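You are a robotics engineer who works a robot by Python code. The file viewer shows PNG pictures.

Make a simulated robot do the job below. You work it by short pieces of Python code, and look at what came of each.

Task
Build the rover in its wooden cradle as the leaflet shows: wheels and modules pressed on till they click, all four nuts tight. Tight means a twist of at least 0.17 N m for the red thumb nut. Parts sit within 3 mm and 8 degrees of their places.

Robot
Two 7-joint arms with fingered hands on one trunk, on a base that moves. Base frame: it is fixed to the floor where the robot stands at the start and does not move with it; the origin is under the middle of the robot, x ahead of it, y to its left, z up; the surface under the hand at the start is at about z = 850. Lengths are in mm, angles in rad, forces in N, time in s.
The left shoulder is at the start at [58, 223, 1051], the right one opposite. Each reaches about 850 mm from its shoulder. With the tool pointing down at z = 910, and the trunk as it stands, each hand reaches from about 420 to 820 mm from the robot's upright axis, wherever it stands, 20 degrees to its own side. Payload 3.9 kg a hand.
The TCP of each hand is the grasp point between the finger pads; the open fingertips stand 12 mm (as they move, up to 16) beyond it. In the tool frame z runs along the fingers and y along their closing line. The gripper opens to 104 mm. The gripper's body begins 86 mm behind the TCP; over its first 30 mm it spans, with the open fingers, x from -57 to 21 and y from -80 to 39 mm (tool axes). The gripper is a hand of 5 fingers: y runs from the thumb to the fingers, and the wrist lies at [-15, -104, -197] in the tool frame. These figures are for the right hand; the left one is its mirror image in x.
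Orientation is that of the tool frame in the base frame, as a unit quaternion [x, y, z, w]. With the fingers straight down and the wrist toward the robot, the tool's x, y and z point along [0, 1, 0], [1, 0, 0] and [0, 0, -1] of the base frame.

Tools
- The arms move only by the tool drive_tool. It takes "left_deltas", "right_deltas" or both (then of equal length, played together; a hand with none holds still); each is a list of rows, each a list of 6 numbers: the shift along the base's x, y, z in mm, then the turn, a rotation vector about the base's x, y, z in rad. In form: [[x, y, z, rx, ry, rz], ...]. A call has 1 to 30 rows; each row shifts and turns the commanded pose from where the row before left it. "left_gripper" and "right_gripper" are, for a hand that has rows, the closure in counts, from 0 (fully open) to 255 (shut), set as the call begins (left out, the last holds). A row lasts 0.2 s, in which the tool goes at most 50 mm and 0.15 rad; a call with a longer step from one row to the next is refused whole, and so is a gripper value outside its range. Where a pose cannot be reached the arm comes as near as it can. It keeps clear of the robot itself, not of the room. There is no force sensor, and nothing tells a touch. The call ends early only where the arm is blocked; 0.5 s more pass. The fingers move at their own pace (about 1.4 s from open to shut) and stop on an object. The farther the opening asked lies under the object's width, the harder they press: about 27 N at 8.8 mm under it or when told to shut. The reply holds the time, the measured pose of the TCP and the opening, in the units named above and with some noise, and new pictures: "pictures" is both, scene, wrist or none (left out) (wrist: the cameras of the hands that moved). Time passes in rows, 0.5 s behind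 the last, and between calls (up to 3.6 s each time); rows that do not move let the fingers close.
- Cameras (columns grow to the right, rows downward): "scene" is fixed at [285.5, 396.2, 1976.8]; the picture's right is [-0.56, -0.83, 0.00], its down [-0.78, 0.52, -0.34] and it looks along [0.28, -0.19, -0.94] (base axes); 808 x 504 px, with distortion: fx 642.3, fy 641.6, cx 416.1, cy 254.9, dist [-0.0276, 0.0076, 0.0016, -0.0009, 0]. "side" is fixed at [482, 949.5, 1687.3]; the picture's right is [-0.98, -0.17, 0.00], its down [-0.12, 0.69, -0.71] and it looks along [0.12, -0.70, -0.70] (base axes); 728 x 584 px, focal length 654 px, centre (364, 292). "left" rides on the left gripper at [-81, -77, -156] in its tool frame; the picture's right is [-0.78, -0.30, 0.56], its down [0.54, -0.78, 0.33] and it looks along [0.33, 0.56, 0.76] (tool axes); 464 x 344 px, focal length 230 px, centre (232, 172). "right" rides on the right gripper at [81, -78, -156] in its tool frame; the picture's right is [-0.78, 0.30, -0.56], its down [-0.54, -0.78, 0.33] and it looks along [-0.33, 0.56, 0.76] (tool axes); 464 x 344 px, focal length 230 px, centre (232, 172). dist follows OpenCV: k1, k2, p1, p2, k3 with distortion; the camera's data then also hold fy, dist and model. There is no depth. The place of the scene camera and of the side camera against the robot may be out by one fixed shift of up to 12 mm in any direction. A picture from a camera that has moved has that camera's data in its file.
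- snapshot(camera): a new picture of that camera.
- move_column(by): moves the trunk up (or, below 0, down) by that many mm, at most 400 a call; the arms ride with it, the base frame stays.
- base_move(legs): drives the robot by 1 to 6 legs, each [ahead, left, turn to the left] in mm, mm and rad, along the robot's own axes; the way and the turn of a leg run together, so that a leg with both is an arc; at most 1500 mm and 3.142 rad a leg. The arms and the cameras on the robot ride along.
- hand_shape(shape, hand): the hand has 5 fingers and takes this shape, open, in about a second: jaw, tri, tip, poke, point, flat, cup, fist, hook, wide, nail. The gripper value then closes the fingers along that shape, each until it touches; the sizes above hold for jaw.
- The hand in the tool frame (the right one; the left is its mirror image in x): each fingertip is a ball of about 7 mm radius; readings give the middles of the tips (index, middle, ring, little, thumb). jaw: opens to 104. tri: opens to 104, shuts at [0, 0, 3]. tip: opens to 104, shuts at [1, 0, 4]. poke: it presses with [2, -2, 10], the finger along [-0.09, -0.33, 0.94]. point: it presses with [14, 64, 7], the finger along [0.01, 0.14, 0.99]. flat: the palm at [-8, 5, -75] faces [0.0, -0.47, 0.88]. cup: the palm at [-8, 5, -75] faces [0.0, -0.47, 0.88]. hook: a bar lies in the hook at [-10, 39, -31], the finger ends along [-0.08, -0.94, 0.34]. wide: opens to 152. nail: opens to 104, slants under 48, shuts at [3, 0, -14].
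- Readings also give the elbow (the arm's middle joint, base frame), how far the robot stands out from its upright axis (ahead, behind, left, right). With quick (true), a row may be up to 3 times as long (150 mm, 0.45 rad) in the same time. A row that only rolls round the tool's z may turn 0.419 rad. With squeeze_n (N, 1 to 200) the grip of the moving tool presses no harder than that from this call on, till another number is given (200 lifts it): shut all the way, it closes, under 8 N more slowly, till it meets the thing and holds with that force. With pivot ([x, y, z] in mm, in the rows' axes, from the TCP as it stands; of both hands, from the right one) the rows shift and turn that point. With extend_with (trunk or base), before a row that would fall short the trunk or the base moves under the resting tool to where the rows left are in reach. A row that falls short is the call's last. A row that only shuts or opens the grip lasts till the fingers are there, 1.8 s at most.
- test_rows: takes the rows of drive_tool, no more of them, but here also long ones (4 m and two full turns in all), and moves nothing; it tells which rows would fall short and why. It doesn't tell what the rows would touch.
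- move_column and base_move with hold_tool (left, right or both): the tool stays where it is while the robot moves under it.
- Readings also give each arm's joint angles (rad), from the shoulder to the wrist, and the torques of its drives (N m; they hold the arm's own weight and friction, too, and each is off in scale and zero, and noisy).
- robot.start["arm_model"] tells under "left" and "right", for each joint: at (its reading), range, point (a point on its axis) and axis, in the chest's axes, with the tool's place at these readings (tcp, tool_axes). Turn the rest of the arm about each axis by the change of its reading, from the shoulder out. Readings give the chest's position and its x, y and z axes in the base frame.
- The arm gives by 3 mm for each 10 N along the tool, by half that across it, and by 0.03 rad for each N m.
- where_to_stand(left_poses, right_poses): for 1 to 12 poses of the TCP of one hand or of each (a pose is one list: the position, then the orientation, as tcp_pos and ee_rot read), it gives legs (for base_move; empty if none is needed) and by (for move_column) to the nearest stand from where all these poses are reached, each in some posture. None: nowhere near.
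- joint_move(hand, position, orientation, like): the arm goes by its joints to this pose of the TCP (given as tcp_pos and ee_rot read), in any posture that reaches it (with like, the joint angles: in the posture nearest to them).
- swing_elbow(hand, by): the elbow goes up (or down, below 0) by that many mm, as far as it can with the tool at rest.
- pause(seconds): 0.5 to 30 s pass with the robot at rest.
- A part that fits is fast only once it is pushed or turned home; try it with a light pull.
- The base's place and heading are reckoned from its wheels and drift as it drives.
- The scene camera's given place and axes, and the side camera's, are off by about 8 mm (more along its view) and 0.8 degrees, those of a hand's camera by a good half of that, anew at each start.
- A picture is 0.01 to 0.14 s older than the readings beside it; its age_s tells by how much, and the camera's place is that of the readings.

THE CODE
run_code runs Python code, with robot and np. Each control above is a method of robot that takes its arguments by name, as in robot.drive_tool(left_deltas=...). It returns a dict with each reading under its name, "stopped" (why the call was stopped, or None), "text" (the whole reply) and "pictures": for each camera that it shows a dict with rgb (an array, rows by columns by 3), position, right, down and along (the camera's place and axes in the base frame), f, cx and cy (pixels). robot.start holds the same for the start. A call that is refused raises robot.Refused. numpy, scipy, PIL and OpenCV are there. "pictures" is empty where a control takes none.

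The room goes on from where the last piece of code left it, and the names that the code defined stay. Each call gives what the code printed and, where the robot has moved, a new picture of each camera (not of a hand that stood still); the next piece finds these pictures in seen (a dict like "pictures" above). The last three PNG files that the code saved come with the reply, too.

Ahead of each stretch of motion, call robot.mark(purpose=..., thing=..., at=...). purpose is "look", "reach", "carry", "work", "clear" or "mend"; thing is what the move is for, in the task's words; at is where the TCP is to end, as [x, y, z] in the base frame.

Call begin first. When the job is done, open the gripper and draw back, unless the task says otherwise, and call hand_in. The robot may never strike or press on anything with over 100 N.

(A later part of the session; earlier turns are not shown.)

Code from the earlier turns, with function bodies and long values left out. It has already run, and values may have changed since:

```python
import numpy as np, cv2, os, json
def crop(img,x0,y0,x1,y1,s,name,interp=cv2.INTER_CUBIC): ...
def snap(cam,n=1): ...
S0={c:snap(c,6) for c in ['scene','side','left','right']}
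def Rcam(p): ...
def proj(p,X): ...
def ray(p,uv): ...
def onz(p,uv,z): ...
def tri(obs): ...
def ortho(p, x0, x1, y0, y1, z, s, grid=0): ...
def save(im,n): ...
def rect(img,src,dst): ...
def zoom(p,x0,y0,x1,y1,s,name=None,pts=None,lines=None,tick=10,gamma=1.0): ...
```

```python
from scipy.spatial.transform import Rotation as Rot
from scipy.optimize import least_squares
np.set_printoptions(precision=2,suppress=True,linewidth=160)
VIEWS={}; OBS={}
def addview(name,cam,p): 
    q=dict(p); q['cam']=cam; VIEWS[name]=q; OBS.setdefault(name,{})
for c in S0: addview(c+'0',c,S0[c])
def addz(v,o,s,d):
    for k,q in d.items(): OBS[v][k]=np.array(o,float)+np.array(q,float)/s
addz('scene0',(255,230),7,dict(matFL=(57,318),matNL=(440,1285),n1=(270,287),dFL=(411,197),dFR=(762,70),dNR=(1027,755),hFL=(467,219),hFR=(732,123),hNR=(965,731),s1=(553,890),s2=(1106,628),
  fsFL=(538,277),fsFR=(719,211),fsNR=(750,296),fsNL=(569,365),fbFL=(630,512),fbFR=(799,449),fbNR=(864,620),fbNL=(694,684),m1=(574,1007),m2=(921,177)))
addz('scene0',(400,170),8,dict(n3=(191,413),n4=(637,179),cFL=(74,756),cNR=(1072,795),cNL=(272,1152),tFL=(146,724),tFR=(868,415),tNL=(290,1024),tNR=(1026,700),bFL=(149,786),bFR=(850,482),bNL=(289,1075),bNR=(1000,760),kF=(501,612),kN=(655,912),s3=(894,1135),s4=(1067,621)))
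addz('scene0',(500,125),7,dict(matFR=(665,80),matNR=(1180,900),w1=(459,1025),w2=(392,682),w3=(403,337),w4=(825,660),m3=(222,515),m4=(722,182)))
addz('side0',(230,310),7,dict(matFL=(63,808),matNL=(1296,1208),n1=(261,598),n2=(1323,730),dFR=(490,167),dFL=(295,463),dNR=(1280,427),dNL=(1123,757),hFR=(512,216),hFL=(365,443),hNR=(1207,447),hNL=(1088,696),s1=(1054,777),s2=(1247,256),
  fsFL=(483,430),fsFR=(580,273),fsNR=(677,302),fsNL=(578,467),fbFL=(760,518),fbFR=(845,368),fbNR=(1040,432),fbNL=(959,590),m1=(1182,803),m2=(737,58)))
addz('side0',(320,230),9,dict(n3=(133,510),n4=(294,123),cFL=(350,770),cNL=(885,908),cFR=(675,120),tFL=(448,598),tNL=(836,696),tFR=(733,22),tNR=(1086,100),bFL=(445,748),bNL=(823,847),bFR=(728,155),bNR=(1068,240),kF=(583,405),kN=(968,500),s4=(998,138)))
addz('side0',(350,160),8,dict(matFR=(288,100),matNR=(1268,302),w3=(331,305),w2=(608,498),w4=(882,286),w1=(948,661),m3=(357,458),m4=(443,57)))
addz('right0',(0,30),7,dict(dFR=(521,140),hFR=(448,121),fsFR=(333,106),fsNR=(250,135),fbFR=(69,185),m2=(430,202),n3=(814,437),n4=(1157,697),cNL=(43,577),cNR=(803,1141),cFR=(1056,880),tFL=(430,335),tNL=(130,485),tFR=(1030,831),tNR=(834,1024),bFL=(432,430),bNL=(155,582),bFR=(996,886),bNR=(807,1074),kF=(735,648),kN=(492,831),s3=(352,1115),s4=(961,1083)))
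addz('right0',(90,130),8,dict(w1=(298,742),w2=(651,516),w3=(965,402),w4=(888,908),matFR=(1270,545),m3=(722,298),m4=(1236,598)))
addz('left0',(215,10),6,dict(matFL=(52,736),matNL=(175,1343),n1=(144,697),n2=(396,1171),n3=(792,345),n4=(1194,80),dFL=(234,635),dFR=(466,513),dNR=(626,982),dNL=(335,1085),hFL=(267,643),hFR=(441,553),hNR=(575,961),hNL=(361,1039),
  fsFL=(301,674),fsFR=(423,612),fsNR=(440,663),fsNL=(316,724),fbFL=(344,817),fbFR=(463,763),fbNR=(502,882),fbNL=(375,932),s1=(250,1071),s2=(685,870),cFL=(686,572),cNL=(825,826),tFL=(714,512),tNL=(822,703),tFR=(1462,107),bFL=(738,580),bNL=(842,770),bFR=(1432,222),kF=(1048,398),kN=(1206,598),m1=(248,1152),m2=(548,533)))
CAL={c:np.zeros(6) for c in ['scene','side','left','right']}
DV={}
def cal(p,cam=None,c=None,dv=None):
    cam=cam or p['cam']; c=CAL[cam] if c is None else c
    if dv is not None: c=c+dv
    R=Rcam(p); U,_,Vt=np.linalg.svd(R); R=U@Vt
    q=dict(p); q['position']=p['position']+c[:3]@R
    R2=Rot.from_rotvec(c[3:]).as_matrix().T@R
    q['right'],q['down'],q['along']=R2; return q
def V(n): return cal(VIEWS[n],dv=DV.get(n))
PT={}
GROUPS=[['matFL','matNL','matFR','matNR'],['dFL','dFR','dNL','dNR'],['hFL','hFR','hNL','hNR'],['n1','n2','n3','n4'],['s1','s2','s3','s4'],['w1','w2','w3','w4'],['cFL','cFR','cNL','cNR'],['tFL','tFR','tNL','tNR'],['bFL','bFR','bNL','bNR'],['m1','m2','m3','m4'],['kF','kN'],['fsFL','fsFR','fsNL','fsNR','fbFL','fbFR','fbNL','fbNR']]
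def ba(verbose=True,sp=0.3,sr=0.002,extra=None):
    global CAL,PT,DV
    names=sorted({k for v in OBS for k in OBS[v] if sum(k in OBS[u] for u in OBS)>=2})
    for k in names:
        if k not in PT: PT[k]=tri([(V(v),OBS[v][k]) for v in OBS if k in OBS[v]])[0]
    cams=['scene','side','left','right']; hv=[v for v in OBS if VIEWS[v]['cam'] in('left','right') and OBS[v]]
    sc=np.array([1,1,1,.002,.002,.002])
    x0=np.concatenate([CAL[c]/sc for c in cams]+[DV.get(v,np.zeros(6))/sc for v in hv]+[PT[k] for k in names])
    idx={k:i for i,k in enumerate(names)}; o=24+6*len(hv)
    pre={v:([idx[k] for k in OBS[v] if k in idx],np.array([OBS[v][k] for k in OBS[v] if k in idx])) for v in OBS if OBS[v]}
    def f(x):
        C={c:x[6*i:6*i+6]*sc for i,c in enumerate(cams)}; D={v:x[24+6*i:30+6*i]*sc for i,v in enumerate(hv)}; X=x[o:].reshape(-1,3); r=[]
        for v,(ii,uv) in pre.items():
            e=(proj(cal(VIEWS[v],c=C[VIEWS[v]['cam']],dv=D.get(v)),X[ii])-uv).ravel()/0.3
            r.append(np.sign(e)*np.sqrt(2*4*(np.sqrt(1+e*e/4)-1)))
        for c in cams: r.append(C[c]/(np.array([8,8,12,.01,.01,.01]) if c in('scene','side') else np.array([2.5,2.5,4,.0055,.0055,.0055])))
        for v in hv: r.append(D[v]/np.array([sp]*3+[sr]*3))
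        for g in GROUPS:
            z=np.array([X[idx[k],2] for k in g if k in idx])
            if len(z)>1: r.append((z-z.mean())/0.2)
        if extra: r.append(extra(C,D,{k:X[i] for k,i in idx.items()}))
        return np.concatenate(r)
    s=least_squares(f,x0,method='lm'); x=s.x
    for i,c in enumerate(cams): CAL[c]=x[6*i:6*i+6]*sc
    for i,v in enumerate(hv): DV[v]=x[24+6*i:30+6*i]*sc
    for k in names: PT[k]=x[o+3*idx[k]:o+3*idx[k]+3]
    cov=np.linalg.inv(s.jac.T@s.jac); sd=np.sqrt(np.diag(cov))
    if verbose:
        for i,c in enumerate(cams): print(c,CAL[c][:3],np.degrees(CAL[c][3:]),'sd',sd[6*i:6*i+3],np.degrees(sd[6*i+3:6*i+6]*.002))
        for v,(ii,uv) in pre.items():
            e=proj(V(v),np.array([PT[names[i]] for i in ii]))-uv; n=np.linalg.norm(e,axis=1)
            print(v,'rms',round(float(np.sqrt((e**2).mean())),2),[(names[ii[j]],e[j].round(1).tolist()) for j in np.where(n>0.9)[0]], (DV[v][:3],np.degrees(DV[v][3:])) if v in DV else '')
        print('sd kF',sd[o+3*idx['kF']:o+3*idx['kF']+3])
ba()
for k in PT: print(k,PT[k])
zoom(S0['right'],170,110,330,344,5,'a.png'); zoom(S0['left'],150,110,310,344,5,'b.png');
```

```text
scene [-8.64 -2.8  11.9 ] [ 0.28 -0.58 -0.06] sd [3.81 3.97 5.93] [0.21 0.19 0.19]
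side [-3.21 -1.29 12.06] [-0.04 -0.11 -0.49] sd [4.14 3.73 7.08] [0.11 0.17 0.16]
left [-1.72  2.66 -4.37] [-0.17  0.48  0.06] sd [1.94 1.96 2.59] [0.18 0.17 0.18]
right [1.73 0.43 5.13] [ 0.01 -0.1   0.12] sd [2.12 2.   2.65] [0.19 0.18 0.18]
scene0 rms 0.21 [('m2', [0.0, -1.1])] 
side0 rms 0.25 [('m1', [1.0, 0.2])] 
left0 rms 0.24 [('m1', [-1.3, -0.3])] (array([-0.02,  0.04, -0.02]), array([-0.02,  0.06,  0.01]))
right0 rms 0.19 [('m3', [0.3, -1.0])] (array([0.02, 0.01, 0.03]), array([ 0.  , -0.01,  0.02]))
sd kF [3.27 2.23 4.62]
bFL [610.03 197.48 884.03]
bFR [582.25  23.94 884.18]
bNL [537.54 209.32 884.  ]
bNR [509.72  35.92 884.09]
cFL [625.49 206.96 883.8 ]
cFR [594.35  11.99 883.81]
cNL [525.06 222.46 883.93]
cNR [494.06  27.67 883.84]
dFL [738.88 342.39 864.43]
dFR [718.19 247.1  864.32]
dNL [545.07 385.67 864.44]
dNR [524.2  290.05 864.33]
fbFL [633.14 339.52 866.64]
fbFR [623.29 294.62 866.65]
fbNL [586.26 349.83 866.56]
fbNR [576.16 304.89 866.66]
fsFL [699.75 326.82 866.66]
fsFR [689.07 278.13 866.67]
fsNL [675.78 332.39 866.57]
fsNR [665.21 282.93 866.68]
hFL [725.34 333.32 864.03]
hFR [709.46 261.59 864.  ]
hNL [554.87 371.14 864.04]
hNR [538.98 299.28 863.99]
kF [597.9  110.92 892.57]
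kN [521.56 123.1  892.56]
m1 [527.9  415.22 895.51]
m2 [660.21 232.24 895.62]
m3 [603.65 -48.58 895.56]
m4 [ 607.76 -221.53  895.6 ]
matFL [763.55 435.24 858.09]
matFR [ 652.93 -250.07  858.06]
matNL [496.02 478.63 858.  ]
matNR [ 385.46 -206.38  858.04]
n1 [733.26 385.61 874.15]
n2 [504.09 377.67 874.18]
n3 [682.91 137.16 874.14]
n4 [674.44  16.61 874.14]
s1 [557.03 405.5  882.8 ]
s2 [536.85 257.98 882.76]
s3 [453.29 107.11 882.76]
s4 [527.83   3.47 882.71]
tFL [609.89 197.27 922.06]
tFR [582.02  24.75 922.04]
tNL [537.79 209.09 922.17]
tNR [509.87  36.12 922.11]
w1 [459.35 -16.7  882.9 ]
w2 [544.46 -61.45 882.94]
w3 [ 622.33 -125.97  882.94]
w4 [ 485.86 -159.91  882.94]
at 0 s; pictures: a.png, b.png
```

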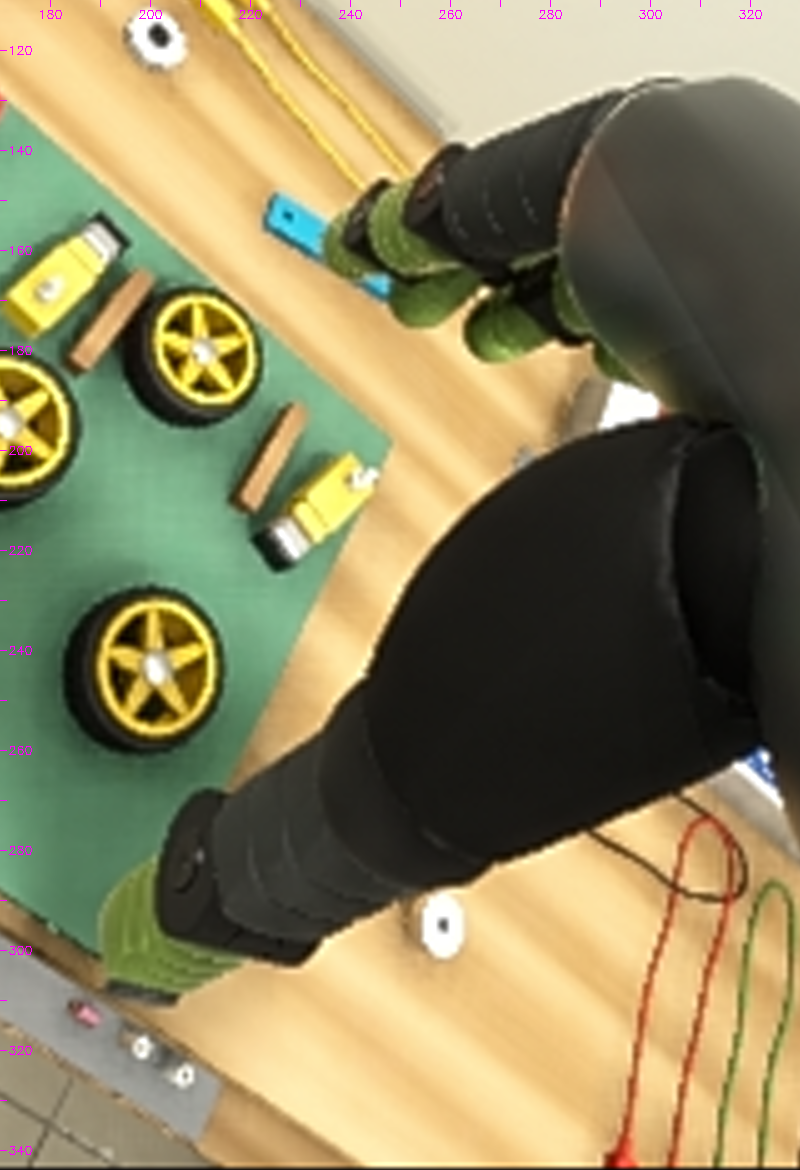

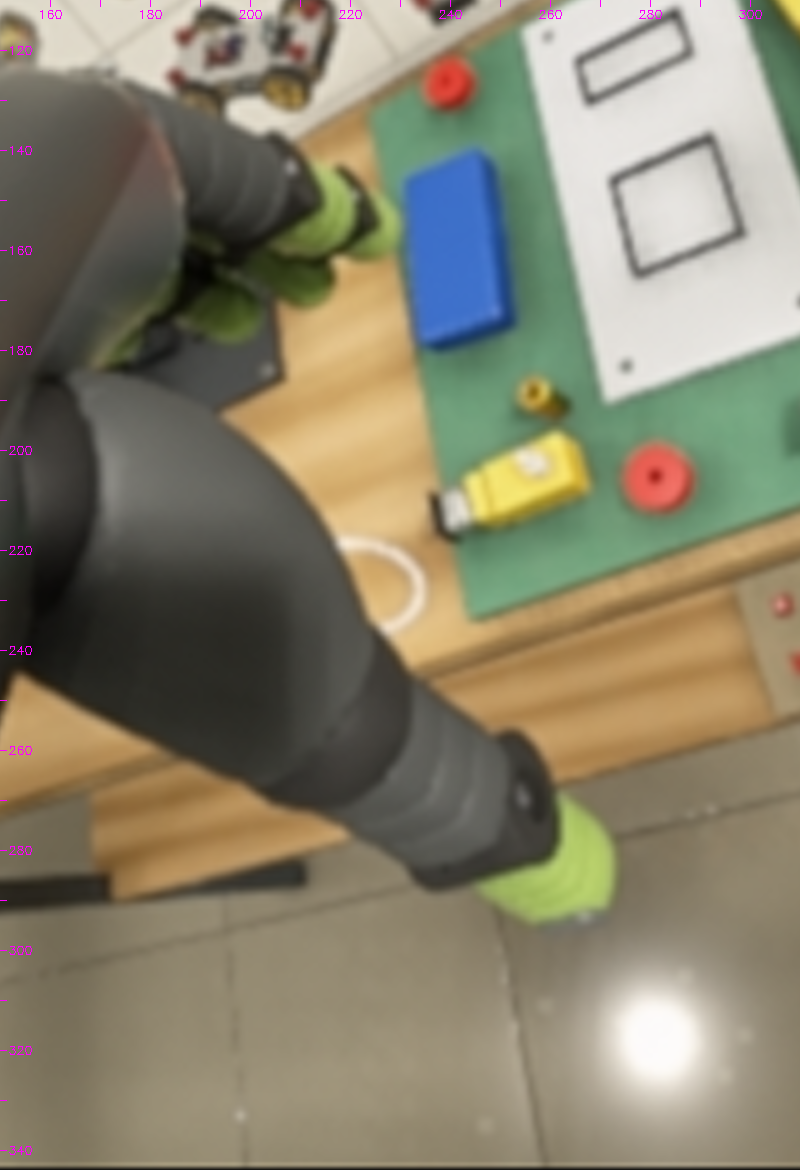

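```python
ST=dict(robot.start)
def TP(side,st=None):
    st=st or ST; return np.array(st[side+'_tcp_pos'],float),Rot.from_quat(st[side+'_ee_rot']).as_matrix()
def tipsW(side,st=None):
    st=st or ST; p,R=TP(side,st); return p+np.array(st[side+'_fingertips'])@R.T
def sph(p,X,r,n=24):
    d=np.array(X)-p['position']; L=np.linalg.norm(d); d=d/L; a=np.cross(d,[0.3,0.2,1]); a/=np.linalg.norm(a); b=np.cross(d,a); t=np.linspace(0,2*np.pi,n+1)
    return proj(p,X+r*(np.outer(np.cos(t),a)+np.outer(np.sin(t),b)))
def both(v,side): return [sph(V(v),X,7) for X in tipsW(side)]+[(sph(VIEWS[v],X,7),(255,0,0)) for X in tipsW(side)]
a=zoom(S0['right'],220,130,310,200,8,lines=both('right0','right')); b=zoom(S0['right'],170,255,260,325,8,lines=both('right0','right'))
c=zoom(S0['left'],155,130,245,200,8,lines=both('left0','left')); d=zoom(S0['left'],210,245,300,315,8,lines=both('left0','left'))
save(np.vstack([np.hstack([a,b]),np.hstack([c,d])]),'a.png')
a=zoom(S0['side'],430,250,570,320,9,lines=both('side0','left')); b=zoom(S0['side'],430,50,570,120,9,lines=both('side0','right'))
save(np.vstack([a,b]),'b.png')
a=zoom(S0['scene'],590,140,690,250,8,lines=both('scene0','right')); b=zoom(S0['scene'],330,320,430,430,8,lines=both('scene0','left'))
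save(np.hstack([a,b]),'c.png')
for s in ['left','right']:
    p,R=TP(s); print((S0[s]['position']-p)@R, Rcam(S0[s])@R)
```

```text
[ -79.48  -76.13 -154.8 ] [[-0.78 -0.3   0.56]
 [ 0.54 -0.78  0.33]
 [ 0.33  0.56  0.76]]
[  81.6   -76.04 -154.89] [[-0.78  0.29 -0.56]
 [-0.53 -0.78  0.33]
 [-0.34  0.56  0.76]]
at 0 s; pictures: a.png, b.png, c.png
```

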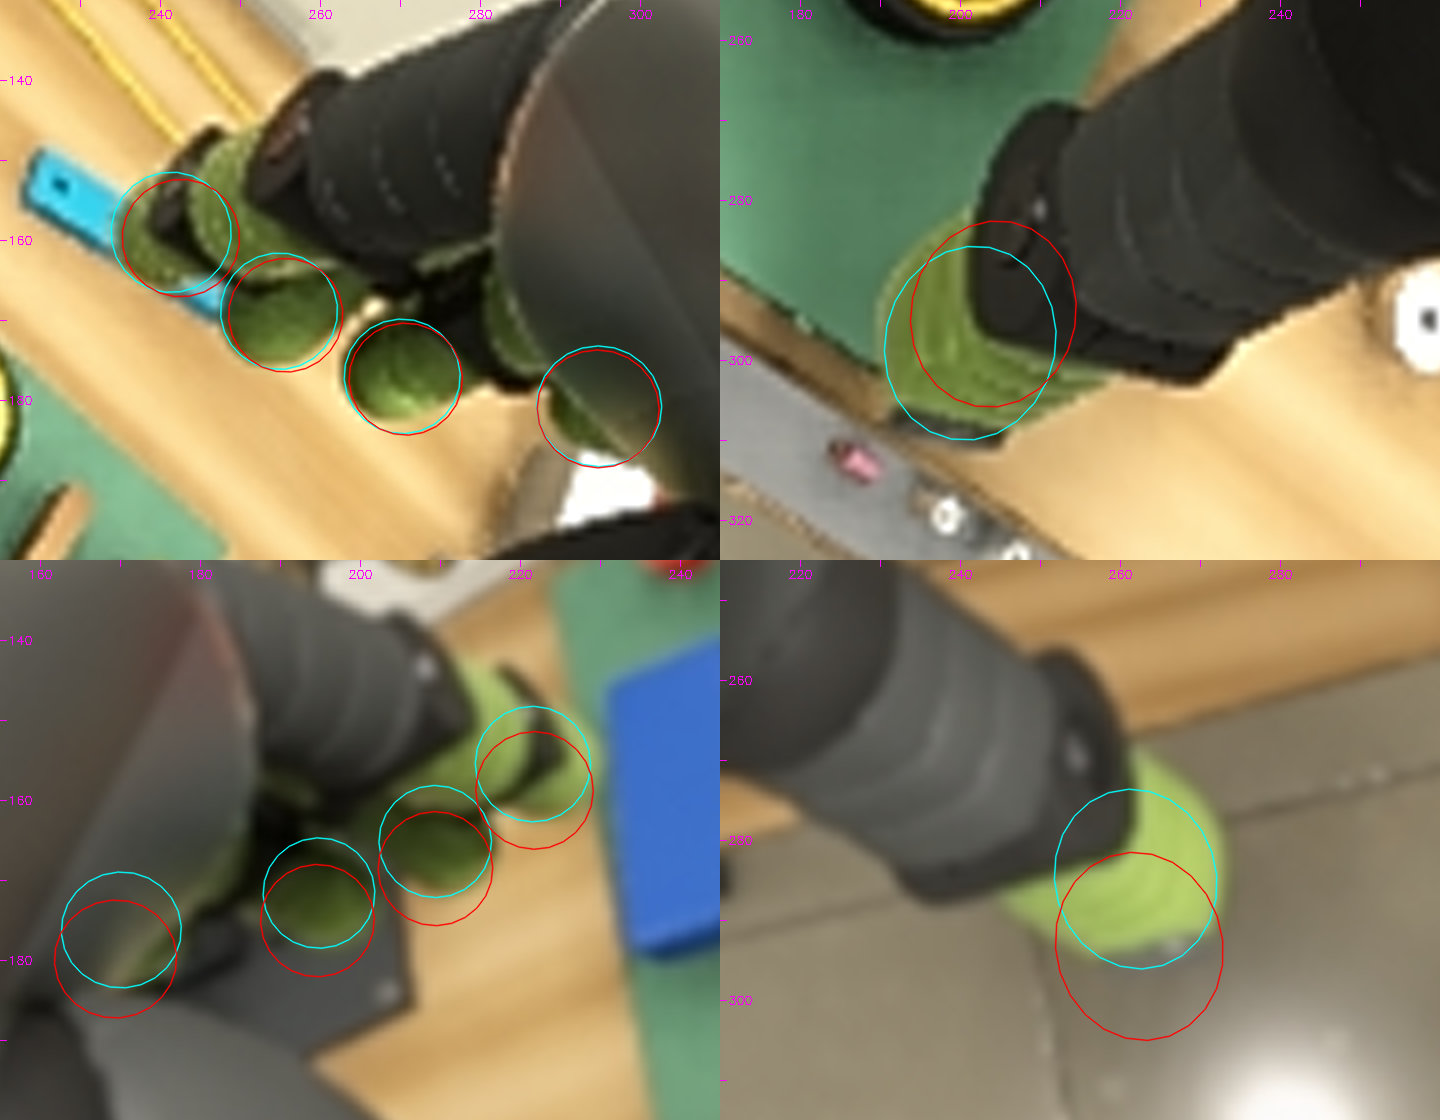

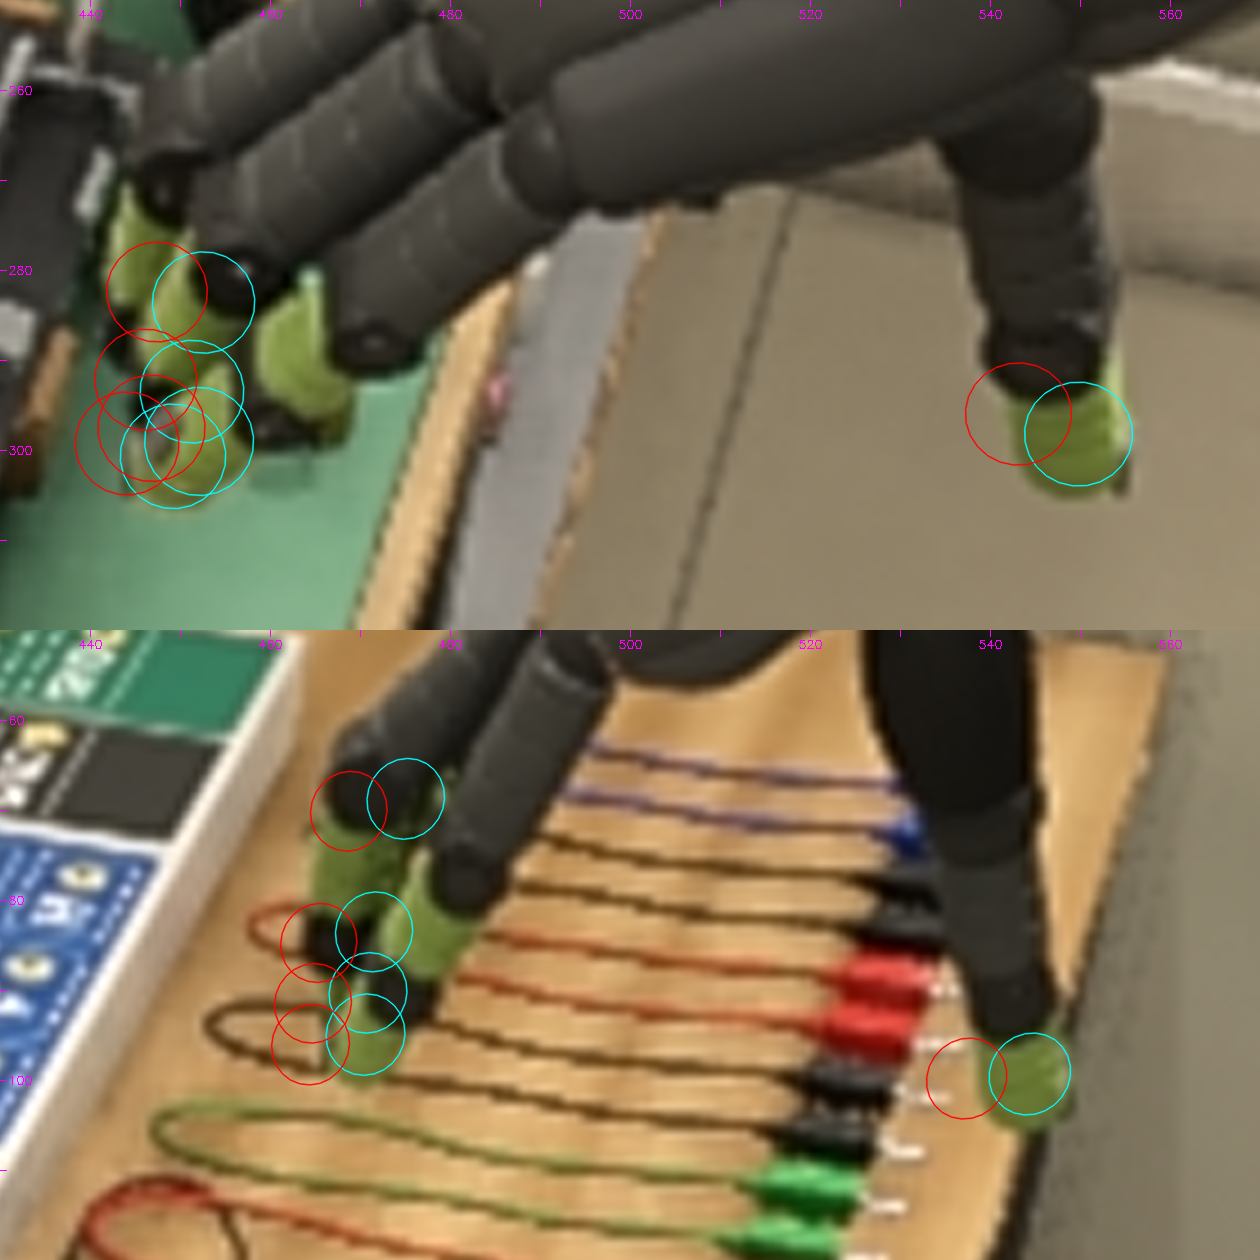

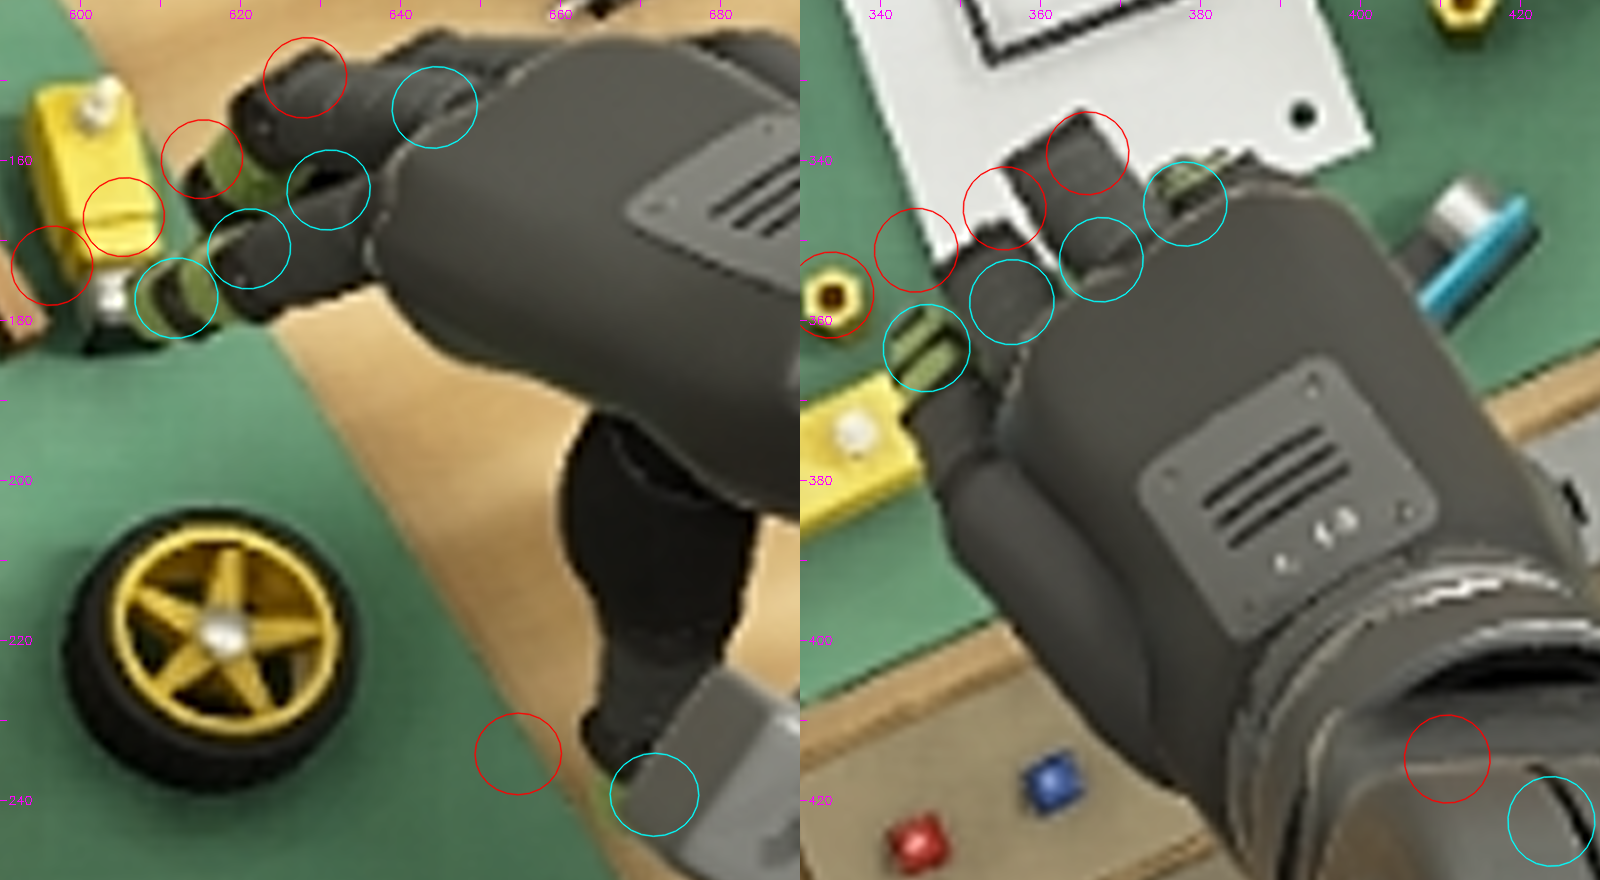

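```python
def chassis():
    global CC,CU,CV,CZ,CANG
    B=np.array([PT[k] for k in ['bFL','bFR','bNL','bNR']]); K=np.array([PT[k] for k in ['cFL','cFR','cNL','cNR']]); T=np.array([PT[k] for k in ['tFL','tFR','tNL','tNR']])
    CC=(B.mean(0)+K.mean(0))/2; CC[:2]=(B.mean(0)+K.mean(0)+T.mean(0))[:2]/3
    u=sum(Q[0]+Q[2]-Q[1]-Q[3] for Q in(B,K,T)); CANG=np.arctan2(-u[0],u[1])
    CV=np.array([np.cos(CANG),np.sin(CANG),0]); CU=np.array([-np.sin(CANG),np.cos(CANG),0]); CZ=np.array([0,0,1.])
chassis(); print(CC,np.degrees(CANG))
# chassis coordinates: a = across (far +), b = along (left +), c = up from the plate's top
def CW(a,b=None,c=None):
    q=np.array(a if b is None else [a,b,c],float); return CC+q@np.array([CV,CU,CZ])
def WC(X): return (np.array(X)-CC)@np.array([CV,CU,CZ]).T
def orthoF(p,O,ex,ey,x0,x1,y0,y1,s,grid=10,gamma=1.):
    # picture right = ex, up = ey
    xs=x0+(np.arange(int((x1-x0)*s)))/s; ys=y1-(np.arange(int((y1-y0)*s)))/s
    X,Y=np.meshgrid(xs,ys); W=np.array(O)+X.reshape(-1,1)*np.array(ex)+Y.reshape(-1,1)*np.array(ey)
    uv=proj(p,W).astype(np.float32)
    im=cv2.remap(p['rgb'],uv[:,0].reshape(X.shape),uv[:,1].reshape(X.shape),cv2.INTER_CUBIC)
    if gamma!=1: im=(255*(im/255.)**gamma).astype(np.uint8)
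    im=np.ascontiguousarray(im)
    if grid:
        for gy in range(int(np.ceil(y0/grid)*grid),int(y1),grid):
            r=int(round((y1-gy)*s)); cv2.putText(im,str(gy),(2,r+4),0,0.35,(255,0,255),1)
            for gx in range(int(np.ceil(x0/grid)*grid),int(x1),grid):
                c=int(round((gx-x0)*s)); cv2.drawMarker(im,(c,r),(255,0,255),cv2.MARKER_CROSS,3 if (gx or gy) else 11,1)
        for gx in range(int(np.ceil(x0/grid)*grid),int(x1),grid):
            c=int(round((gx-x0)*s)); cv2.putText(im,str(gx),(c-10,12),0,0.35,(255,0,255),1)
    return im
for k in ['kF','kN','cFL','cFR','cNL','cNR','tFL','tFR','tNL','tNR']: print(k,WC(PT[k]))
for n,v in zip('abc',['scene0','right0','left0']):
    save(orthoF(V(v),CW(0,0,9),-CU,CV,-115,115,-65,65,6.5,gamma=0.8),n+'.png')
```

```text
[559.84 116.91 883.96] -9.110096192602038
kF [38.53  0.11  8.6 ]
kN [-38.78   0.05   8.6 ]
cFL [50.56 99.3  -0.16]
cFR [ 50.69 -98.13  -0.15]
cNL [-51.05  98.7   -0.03]
cNR [-50.82 -98.53  -0.12]
tFL [36.7  87.26 38.1 ]
tFR [ 36.49 -87.49  38.08]
tNL [-36.36  87.52  38.21]
tNR [-36.55 -87.68  38.14]
at 0 s; pictures: a.png, b.png, c.png
```

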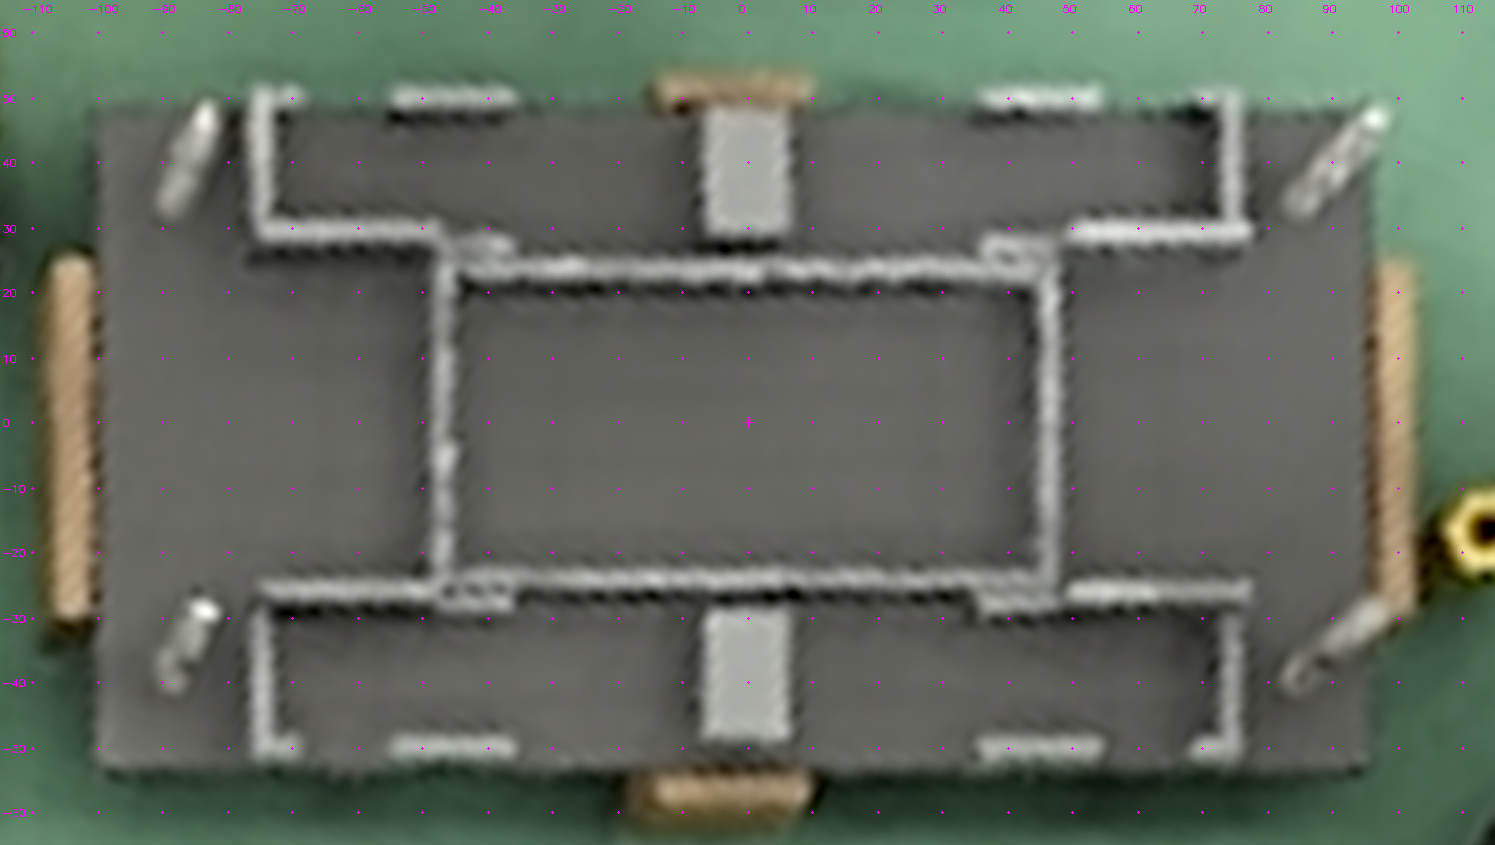

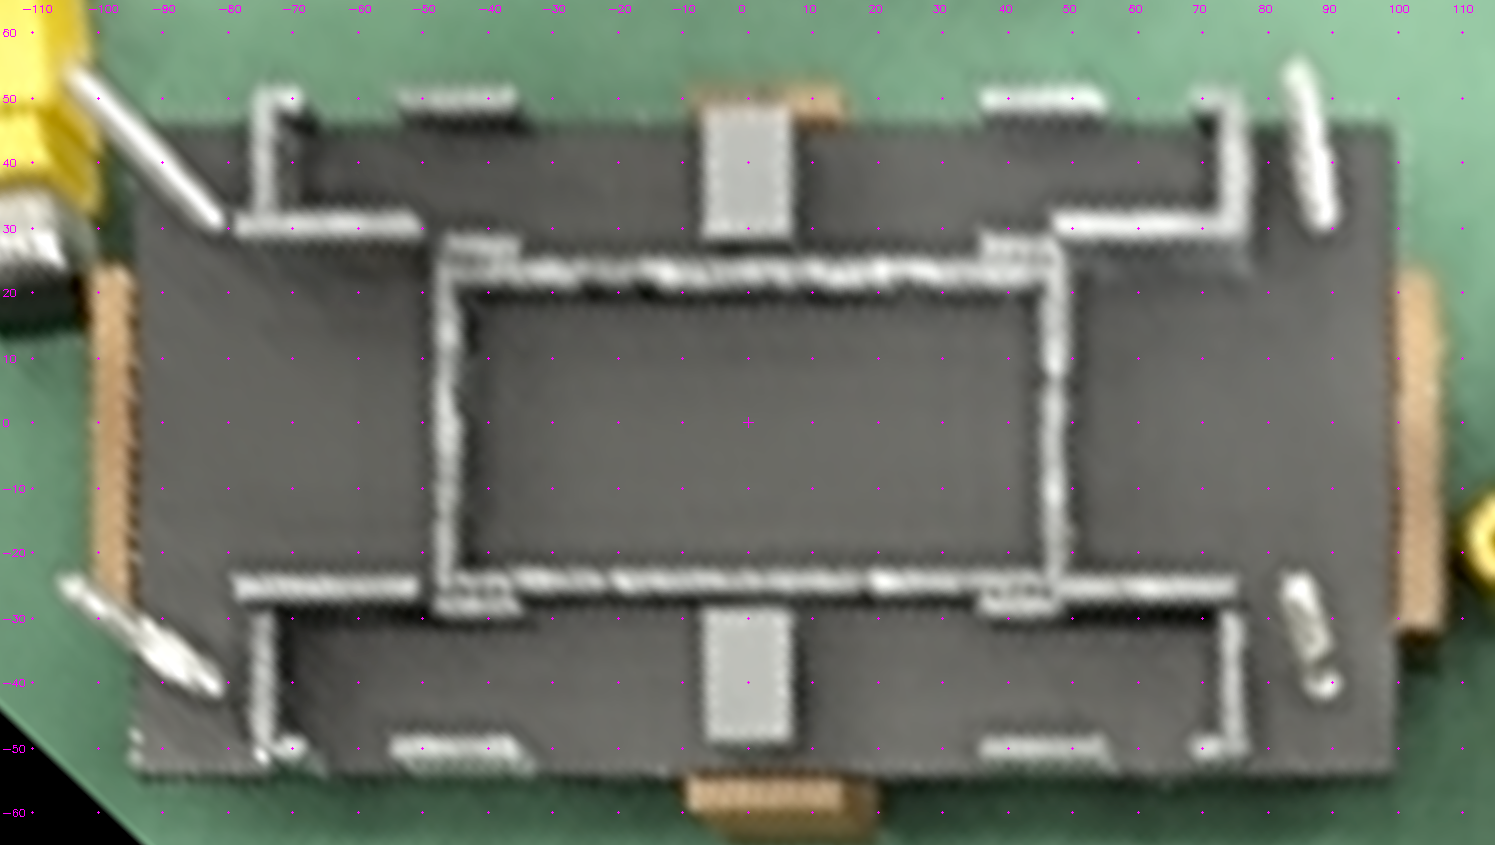

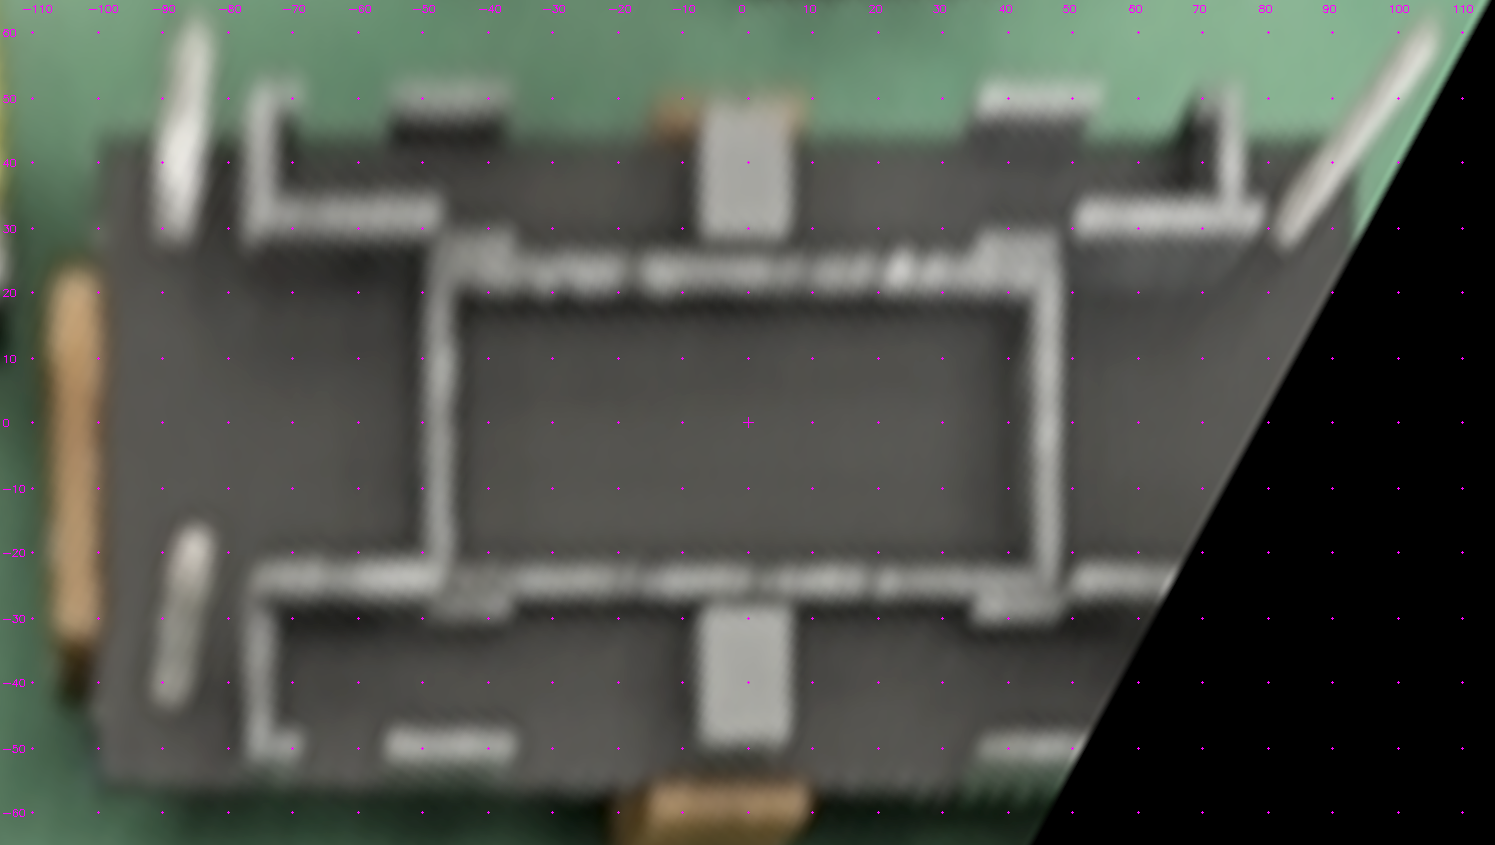

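```python
ZM=858.05
def yawv(d): a=np.radians(d); return np.array([np.cos(a),np.sin(a),0])
# yaw = direction from can to gearbox end
MOT={'m1':-96,'m2':-1,'m3':165,'m4':-30}
rows=[]
for m,vs in dict(m1=['scene0','side0','left0'],m2=['scene0','side0','right0'],m3=['scene0','side0','right0'],m4=['scene0','side0','right0']).items():
    e=yawv(MOT[m]); O=np.array([PT[m][0],PT[m][1],ZM+18.6])
    rows.append(np.hstack([orthoF(V(v),O,e,np.cross(CZ,e),-65,25,-25,25,6) for v in vs]))
save(np.vstack(rows),'a.png')
```

```text
at 0 s; pictures: a.png
```

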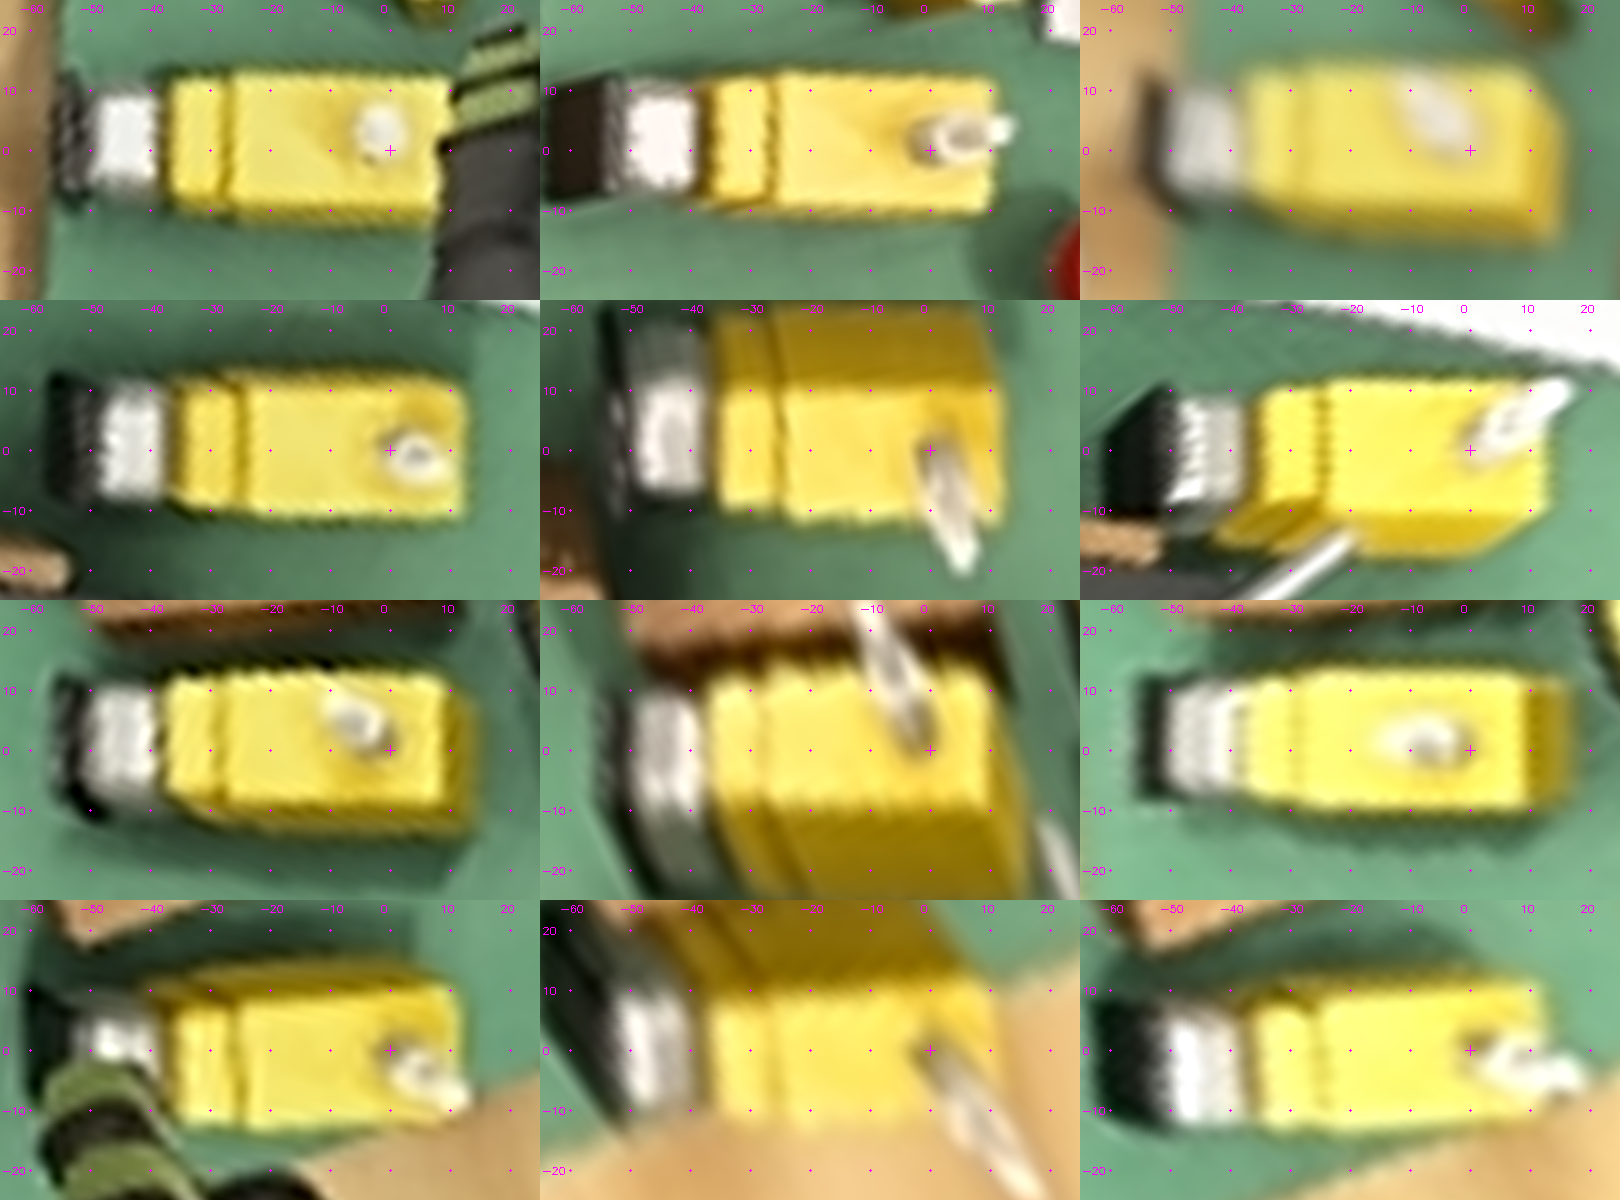

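```python
AM=robot.start['arm_model']
def fk(side,q,all=False):
    m=AM[side]; R=np.eye(3); t=np.zeros(3); pts=[]; axs=[]
    for i in range(7):
        a=np.array(m['axis'][i]); a=a/np.linalg.norm(a); p=np.array(m['point'][i])
        pts.append(R@p+t); axs.append(R@a)
        Ri=Rot.from_rotvec(a*(q[i]-m['at'][i])).as_matrix()
        t=t+R@(p-Ri@p); R=R@Ri
    P_=R@np.array(m['tcp'])+t; Rt=R@np.array(m['tool_axes']).T
    return (P_,Rt,np.array(pts),np.array(axs)) if all else (P_,Rt)
def chest(st=None):
    st=st or ST; return np.array(st['chest position']),np.array(st['chest axes']).T
for s in ['left','right']:
    c,Rc=chest(); p,R,pts,axs=fk(s,ST[s+'_joint angles'],True); print(c+Rc@p,ST[s+'_tcp_pos'],(Rc@R).round(3).tolist(),'\n',c+pts@Rc.T)
def Rtool(yaw,roll=0,pitch=0,side='right'):
    # yaw: heading of tool y (deg); roll>0: index side down; pitch>0: wrist lifted (turn about tool x)
    y=yawv(yaw); z=np.array([0,0,-1.]); x=np.cross(y,z); R=np.array([x,y,z]).T
    sg=1 if side=='right' else -1
    return R@Rot.from_euler('y',-sg*roll,degrees=True).as_matrix()@Rot.from_euler('x',pitch,degrees=True).as_matrix()
print(Rtool(0,30),Rtool(0,0,20))
def pose(p,R): return [float(v) for v in p]+[float(v) for v in Rot.from_matrix(R).as_quat()]
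A0=np.degrees(CANG)
for nm,kw in [('R farL',dict(right_poses=[pose(CW(80,62,11),Rtool(A0+90,-40))])),('R farR',dict(right_poses=[pose(CW(80,-62,11),Rtool(A0+90,-40))])),
   ('L farL',dict(left_poses=[pose(CW(80,62,11),Rtool(A0-90,-40,0,'left'))])),
   ('R nearL',dict(right_poses=[pose(CW(-80,62,11),Rtool(A0+90,55))])),('R nearR',dict(right_poses=[pose(CW(-80,-62,11),Rtool(A0+90,55))])),
   ('L n1',dict(left_poses=[pose([733,386,870],Rtool(0))]))]:
    r=robot.where_to_stand(**kw); print(nm,r['text'])
save(ortho(V('scene0'),-300,600,-450,450,150,1.2,50),'a.png'); save(ortho(V('side0'),-300,600,-450,450,150,1.2,50),'b.png')
```

```text
[ 421.32  353.26 1121.07] [422.7, 352.3, 1119.7] [[-0.0, 1.0, 0.002], [1.0, 0.0, -0.001], [-0.001, 0.002, -1.0]] 
 [[  57.37  155.09 1050.88]
 [  57.39  224.59 1050.89]
 [  57.93  312.89 1094.1 ]
 [  75.72  513.75 1205.04]
 [ 156.5   477.64 1249.08]
 [ 316.53  368.39 1318.04]
 [ 349.73  368.36 1274.23]]
[ 431.53  -57.13 1166.47] [432.6, -56.5, 1165.2] [[0.003, 1.0, -0.0], [1.0, -0.003, 0.001], [0.001, -0.0, -1.0]] 
 [[  57.4  -152.01 1050.87]
 [  57.38 -221.51 1050.86]
 [ 123.6  -265.39 1108.68]
 [ 282.35 -350.24 1252.24]
 [ 306.16 -265.32 1296.74]
 [ 327.16  -71.98 1363.75]
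 [ 360.16  -72.1  1319.8 ]]
[[ 0.    1.    0.  ]
 [ 0.87  0.   -0.5 ]
 [-0.5   0.   -0.87]] [[ 0.    0.94 -0.34]
 [ 1.    0.    0.  ]
 [ 0.   -0.34 -0.94]]
R farL legs: [[150.0, 150.0, 0.0], [0.0, 0.0, 0.262]]
by: -100.0
R farR legs: [[150.0, 150.0, 0.0]]
by: -100.0
L farL legs: [[150.0, 150.0, 0.0], [0.0, 0.0, -0.262]]
by: -100.0
R nearL legs: []
by: 0.0
R nearR legs: []
by: 0.0
L n1 legs: [[75.0, 75.0, 0.0]]
by: 0.0
at 0 s; pictures: scene, side, a.png, b.png
```

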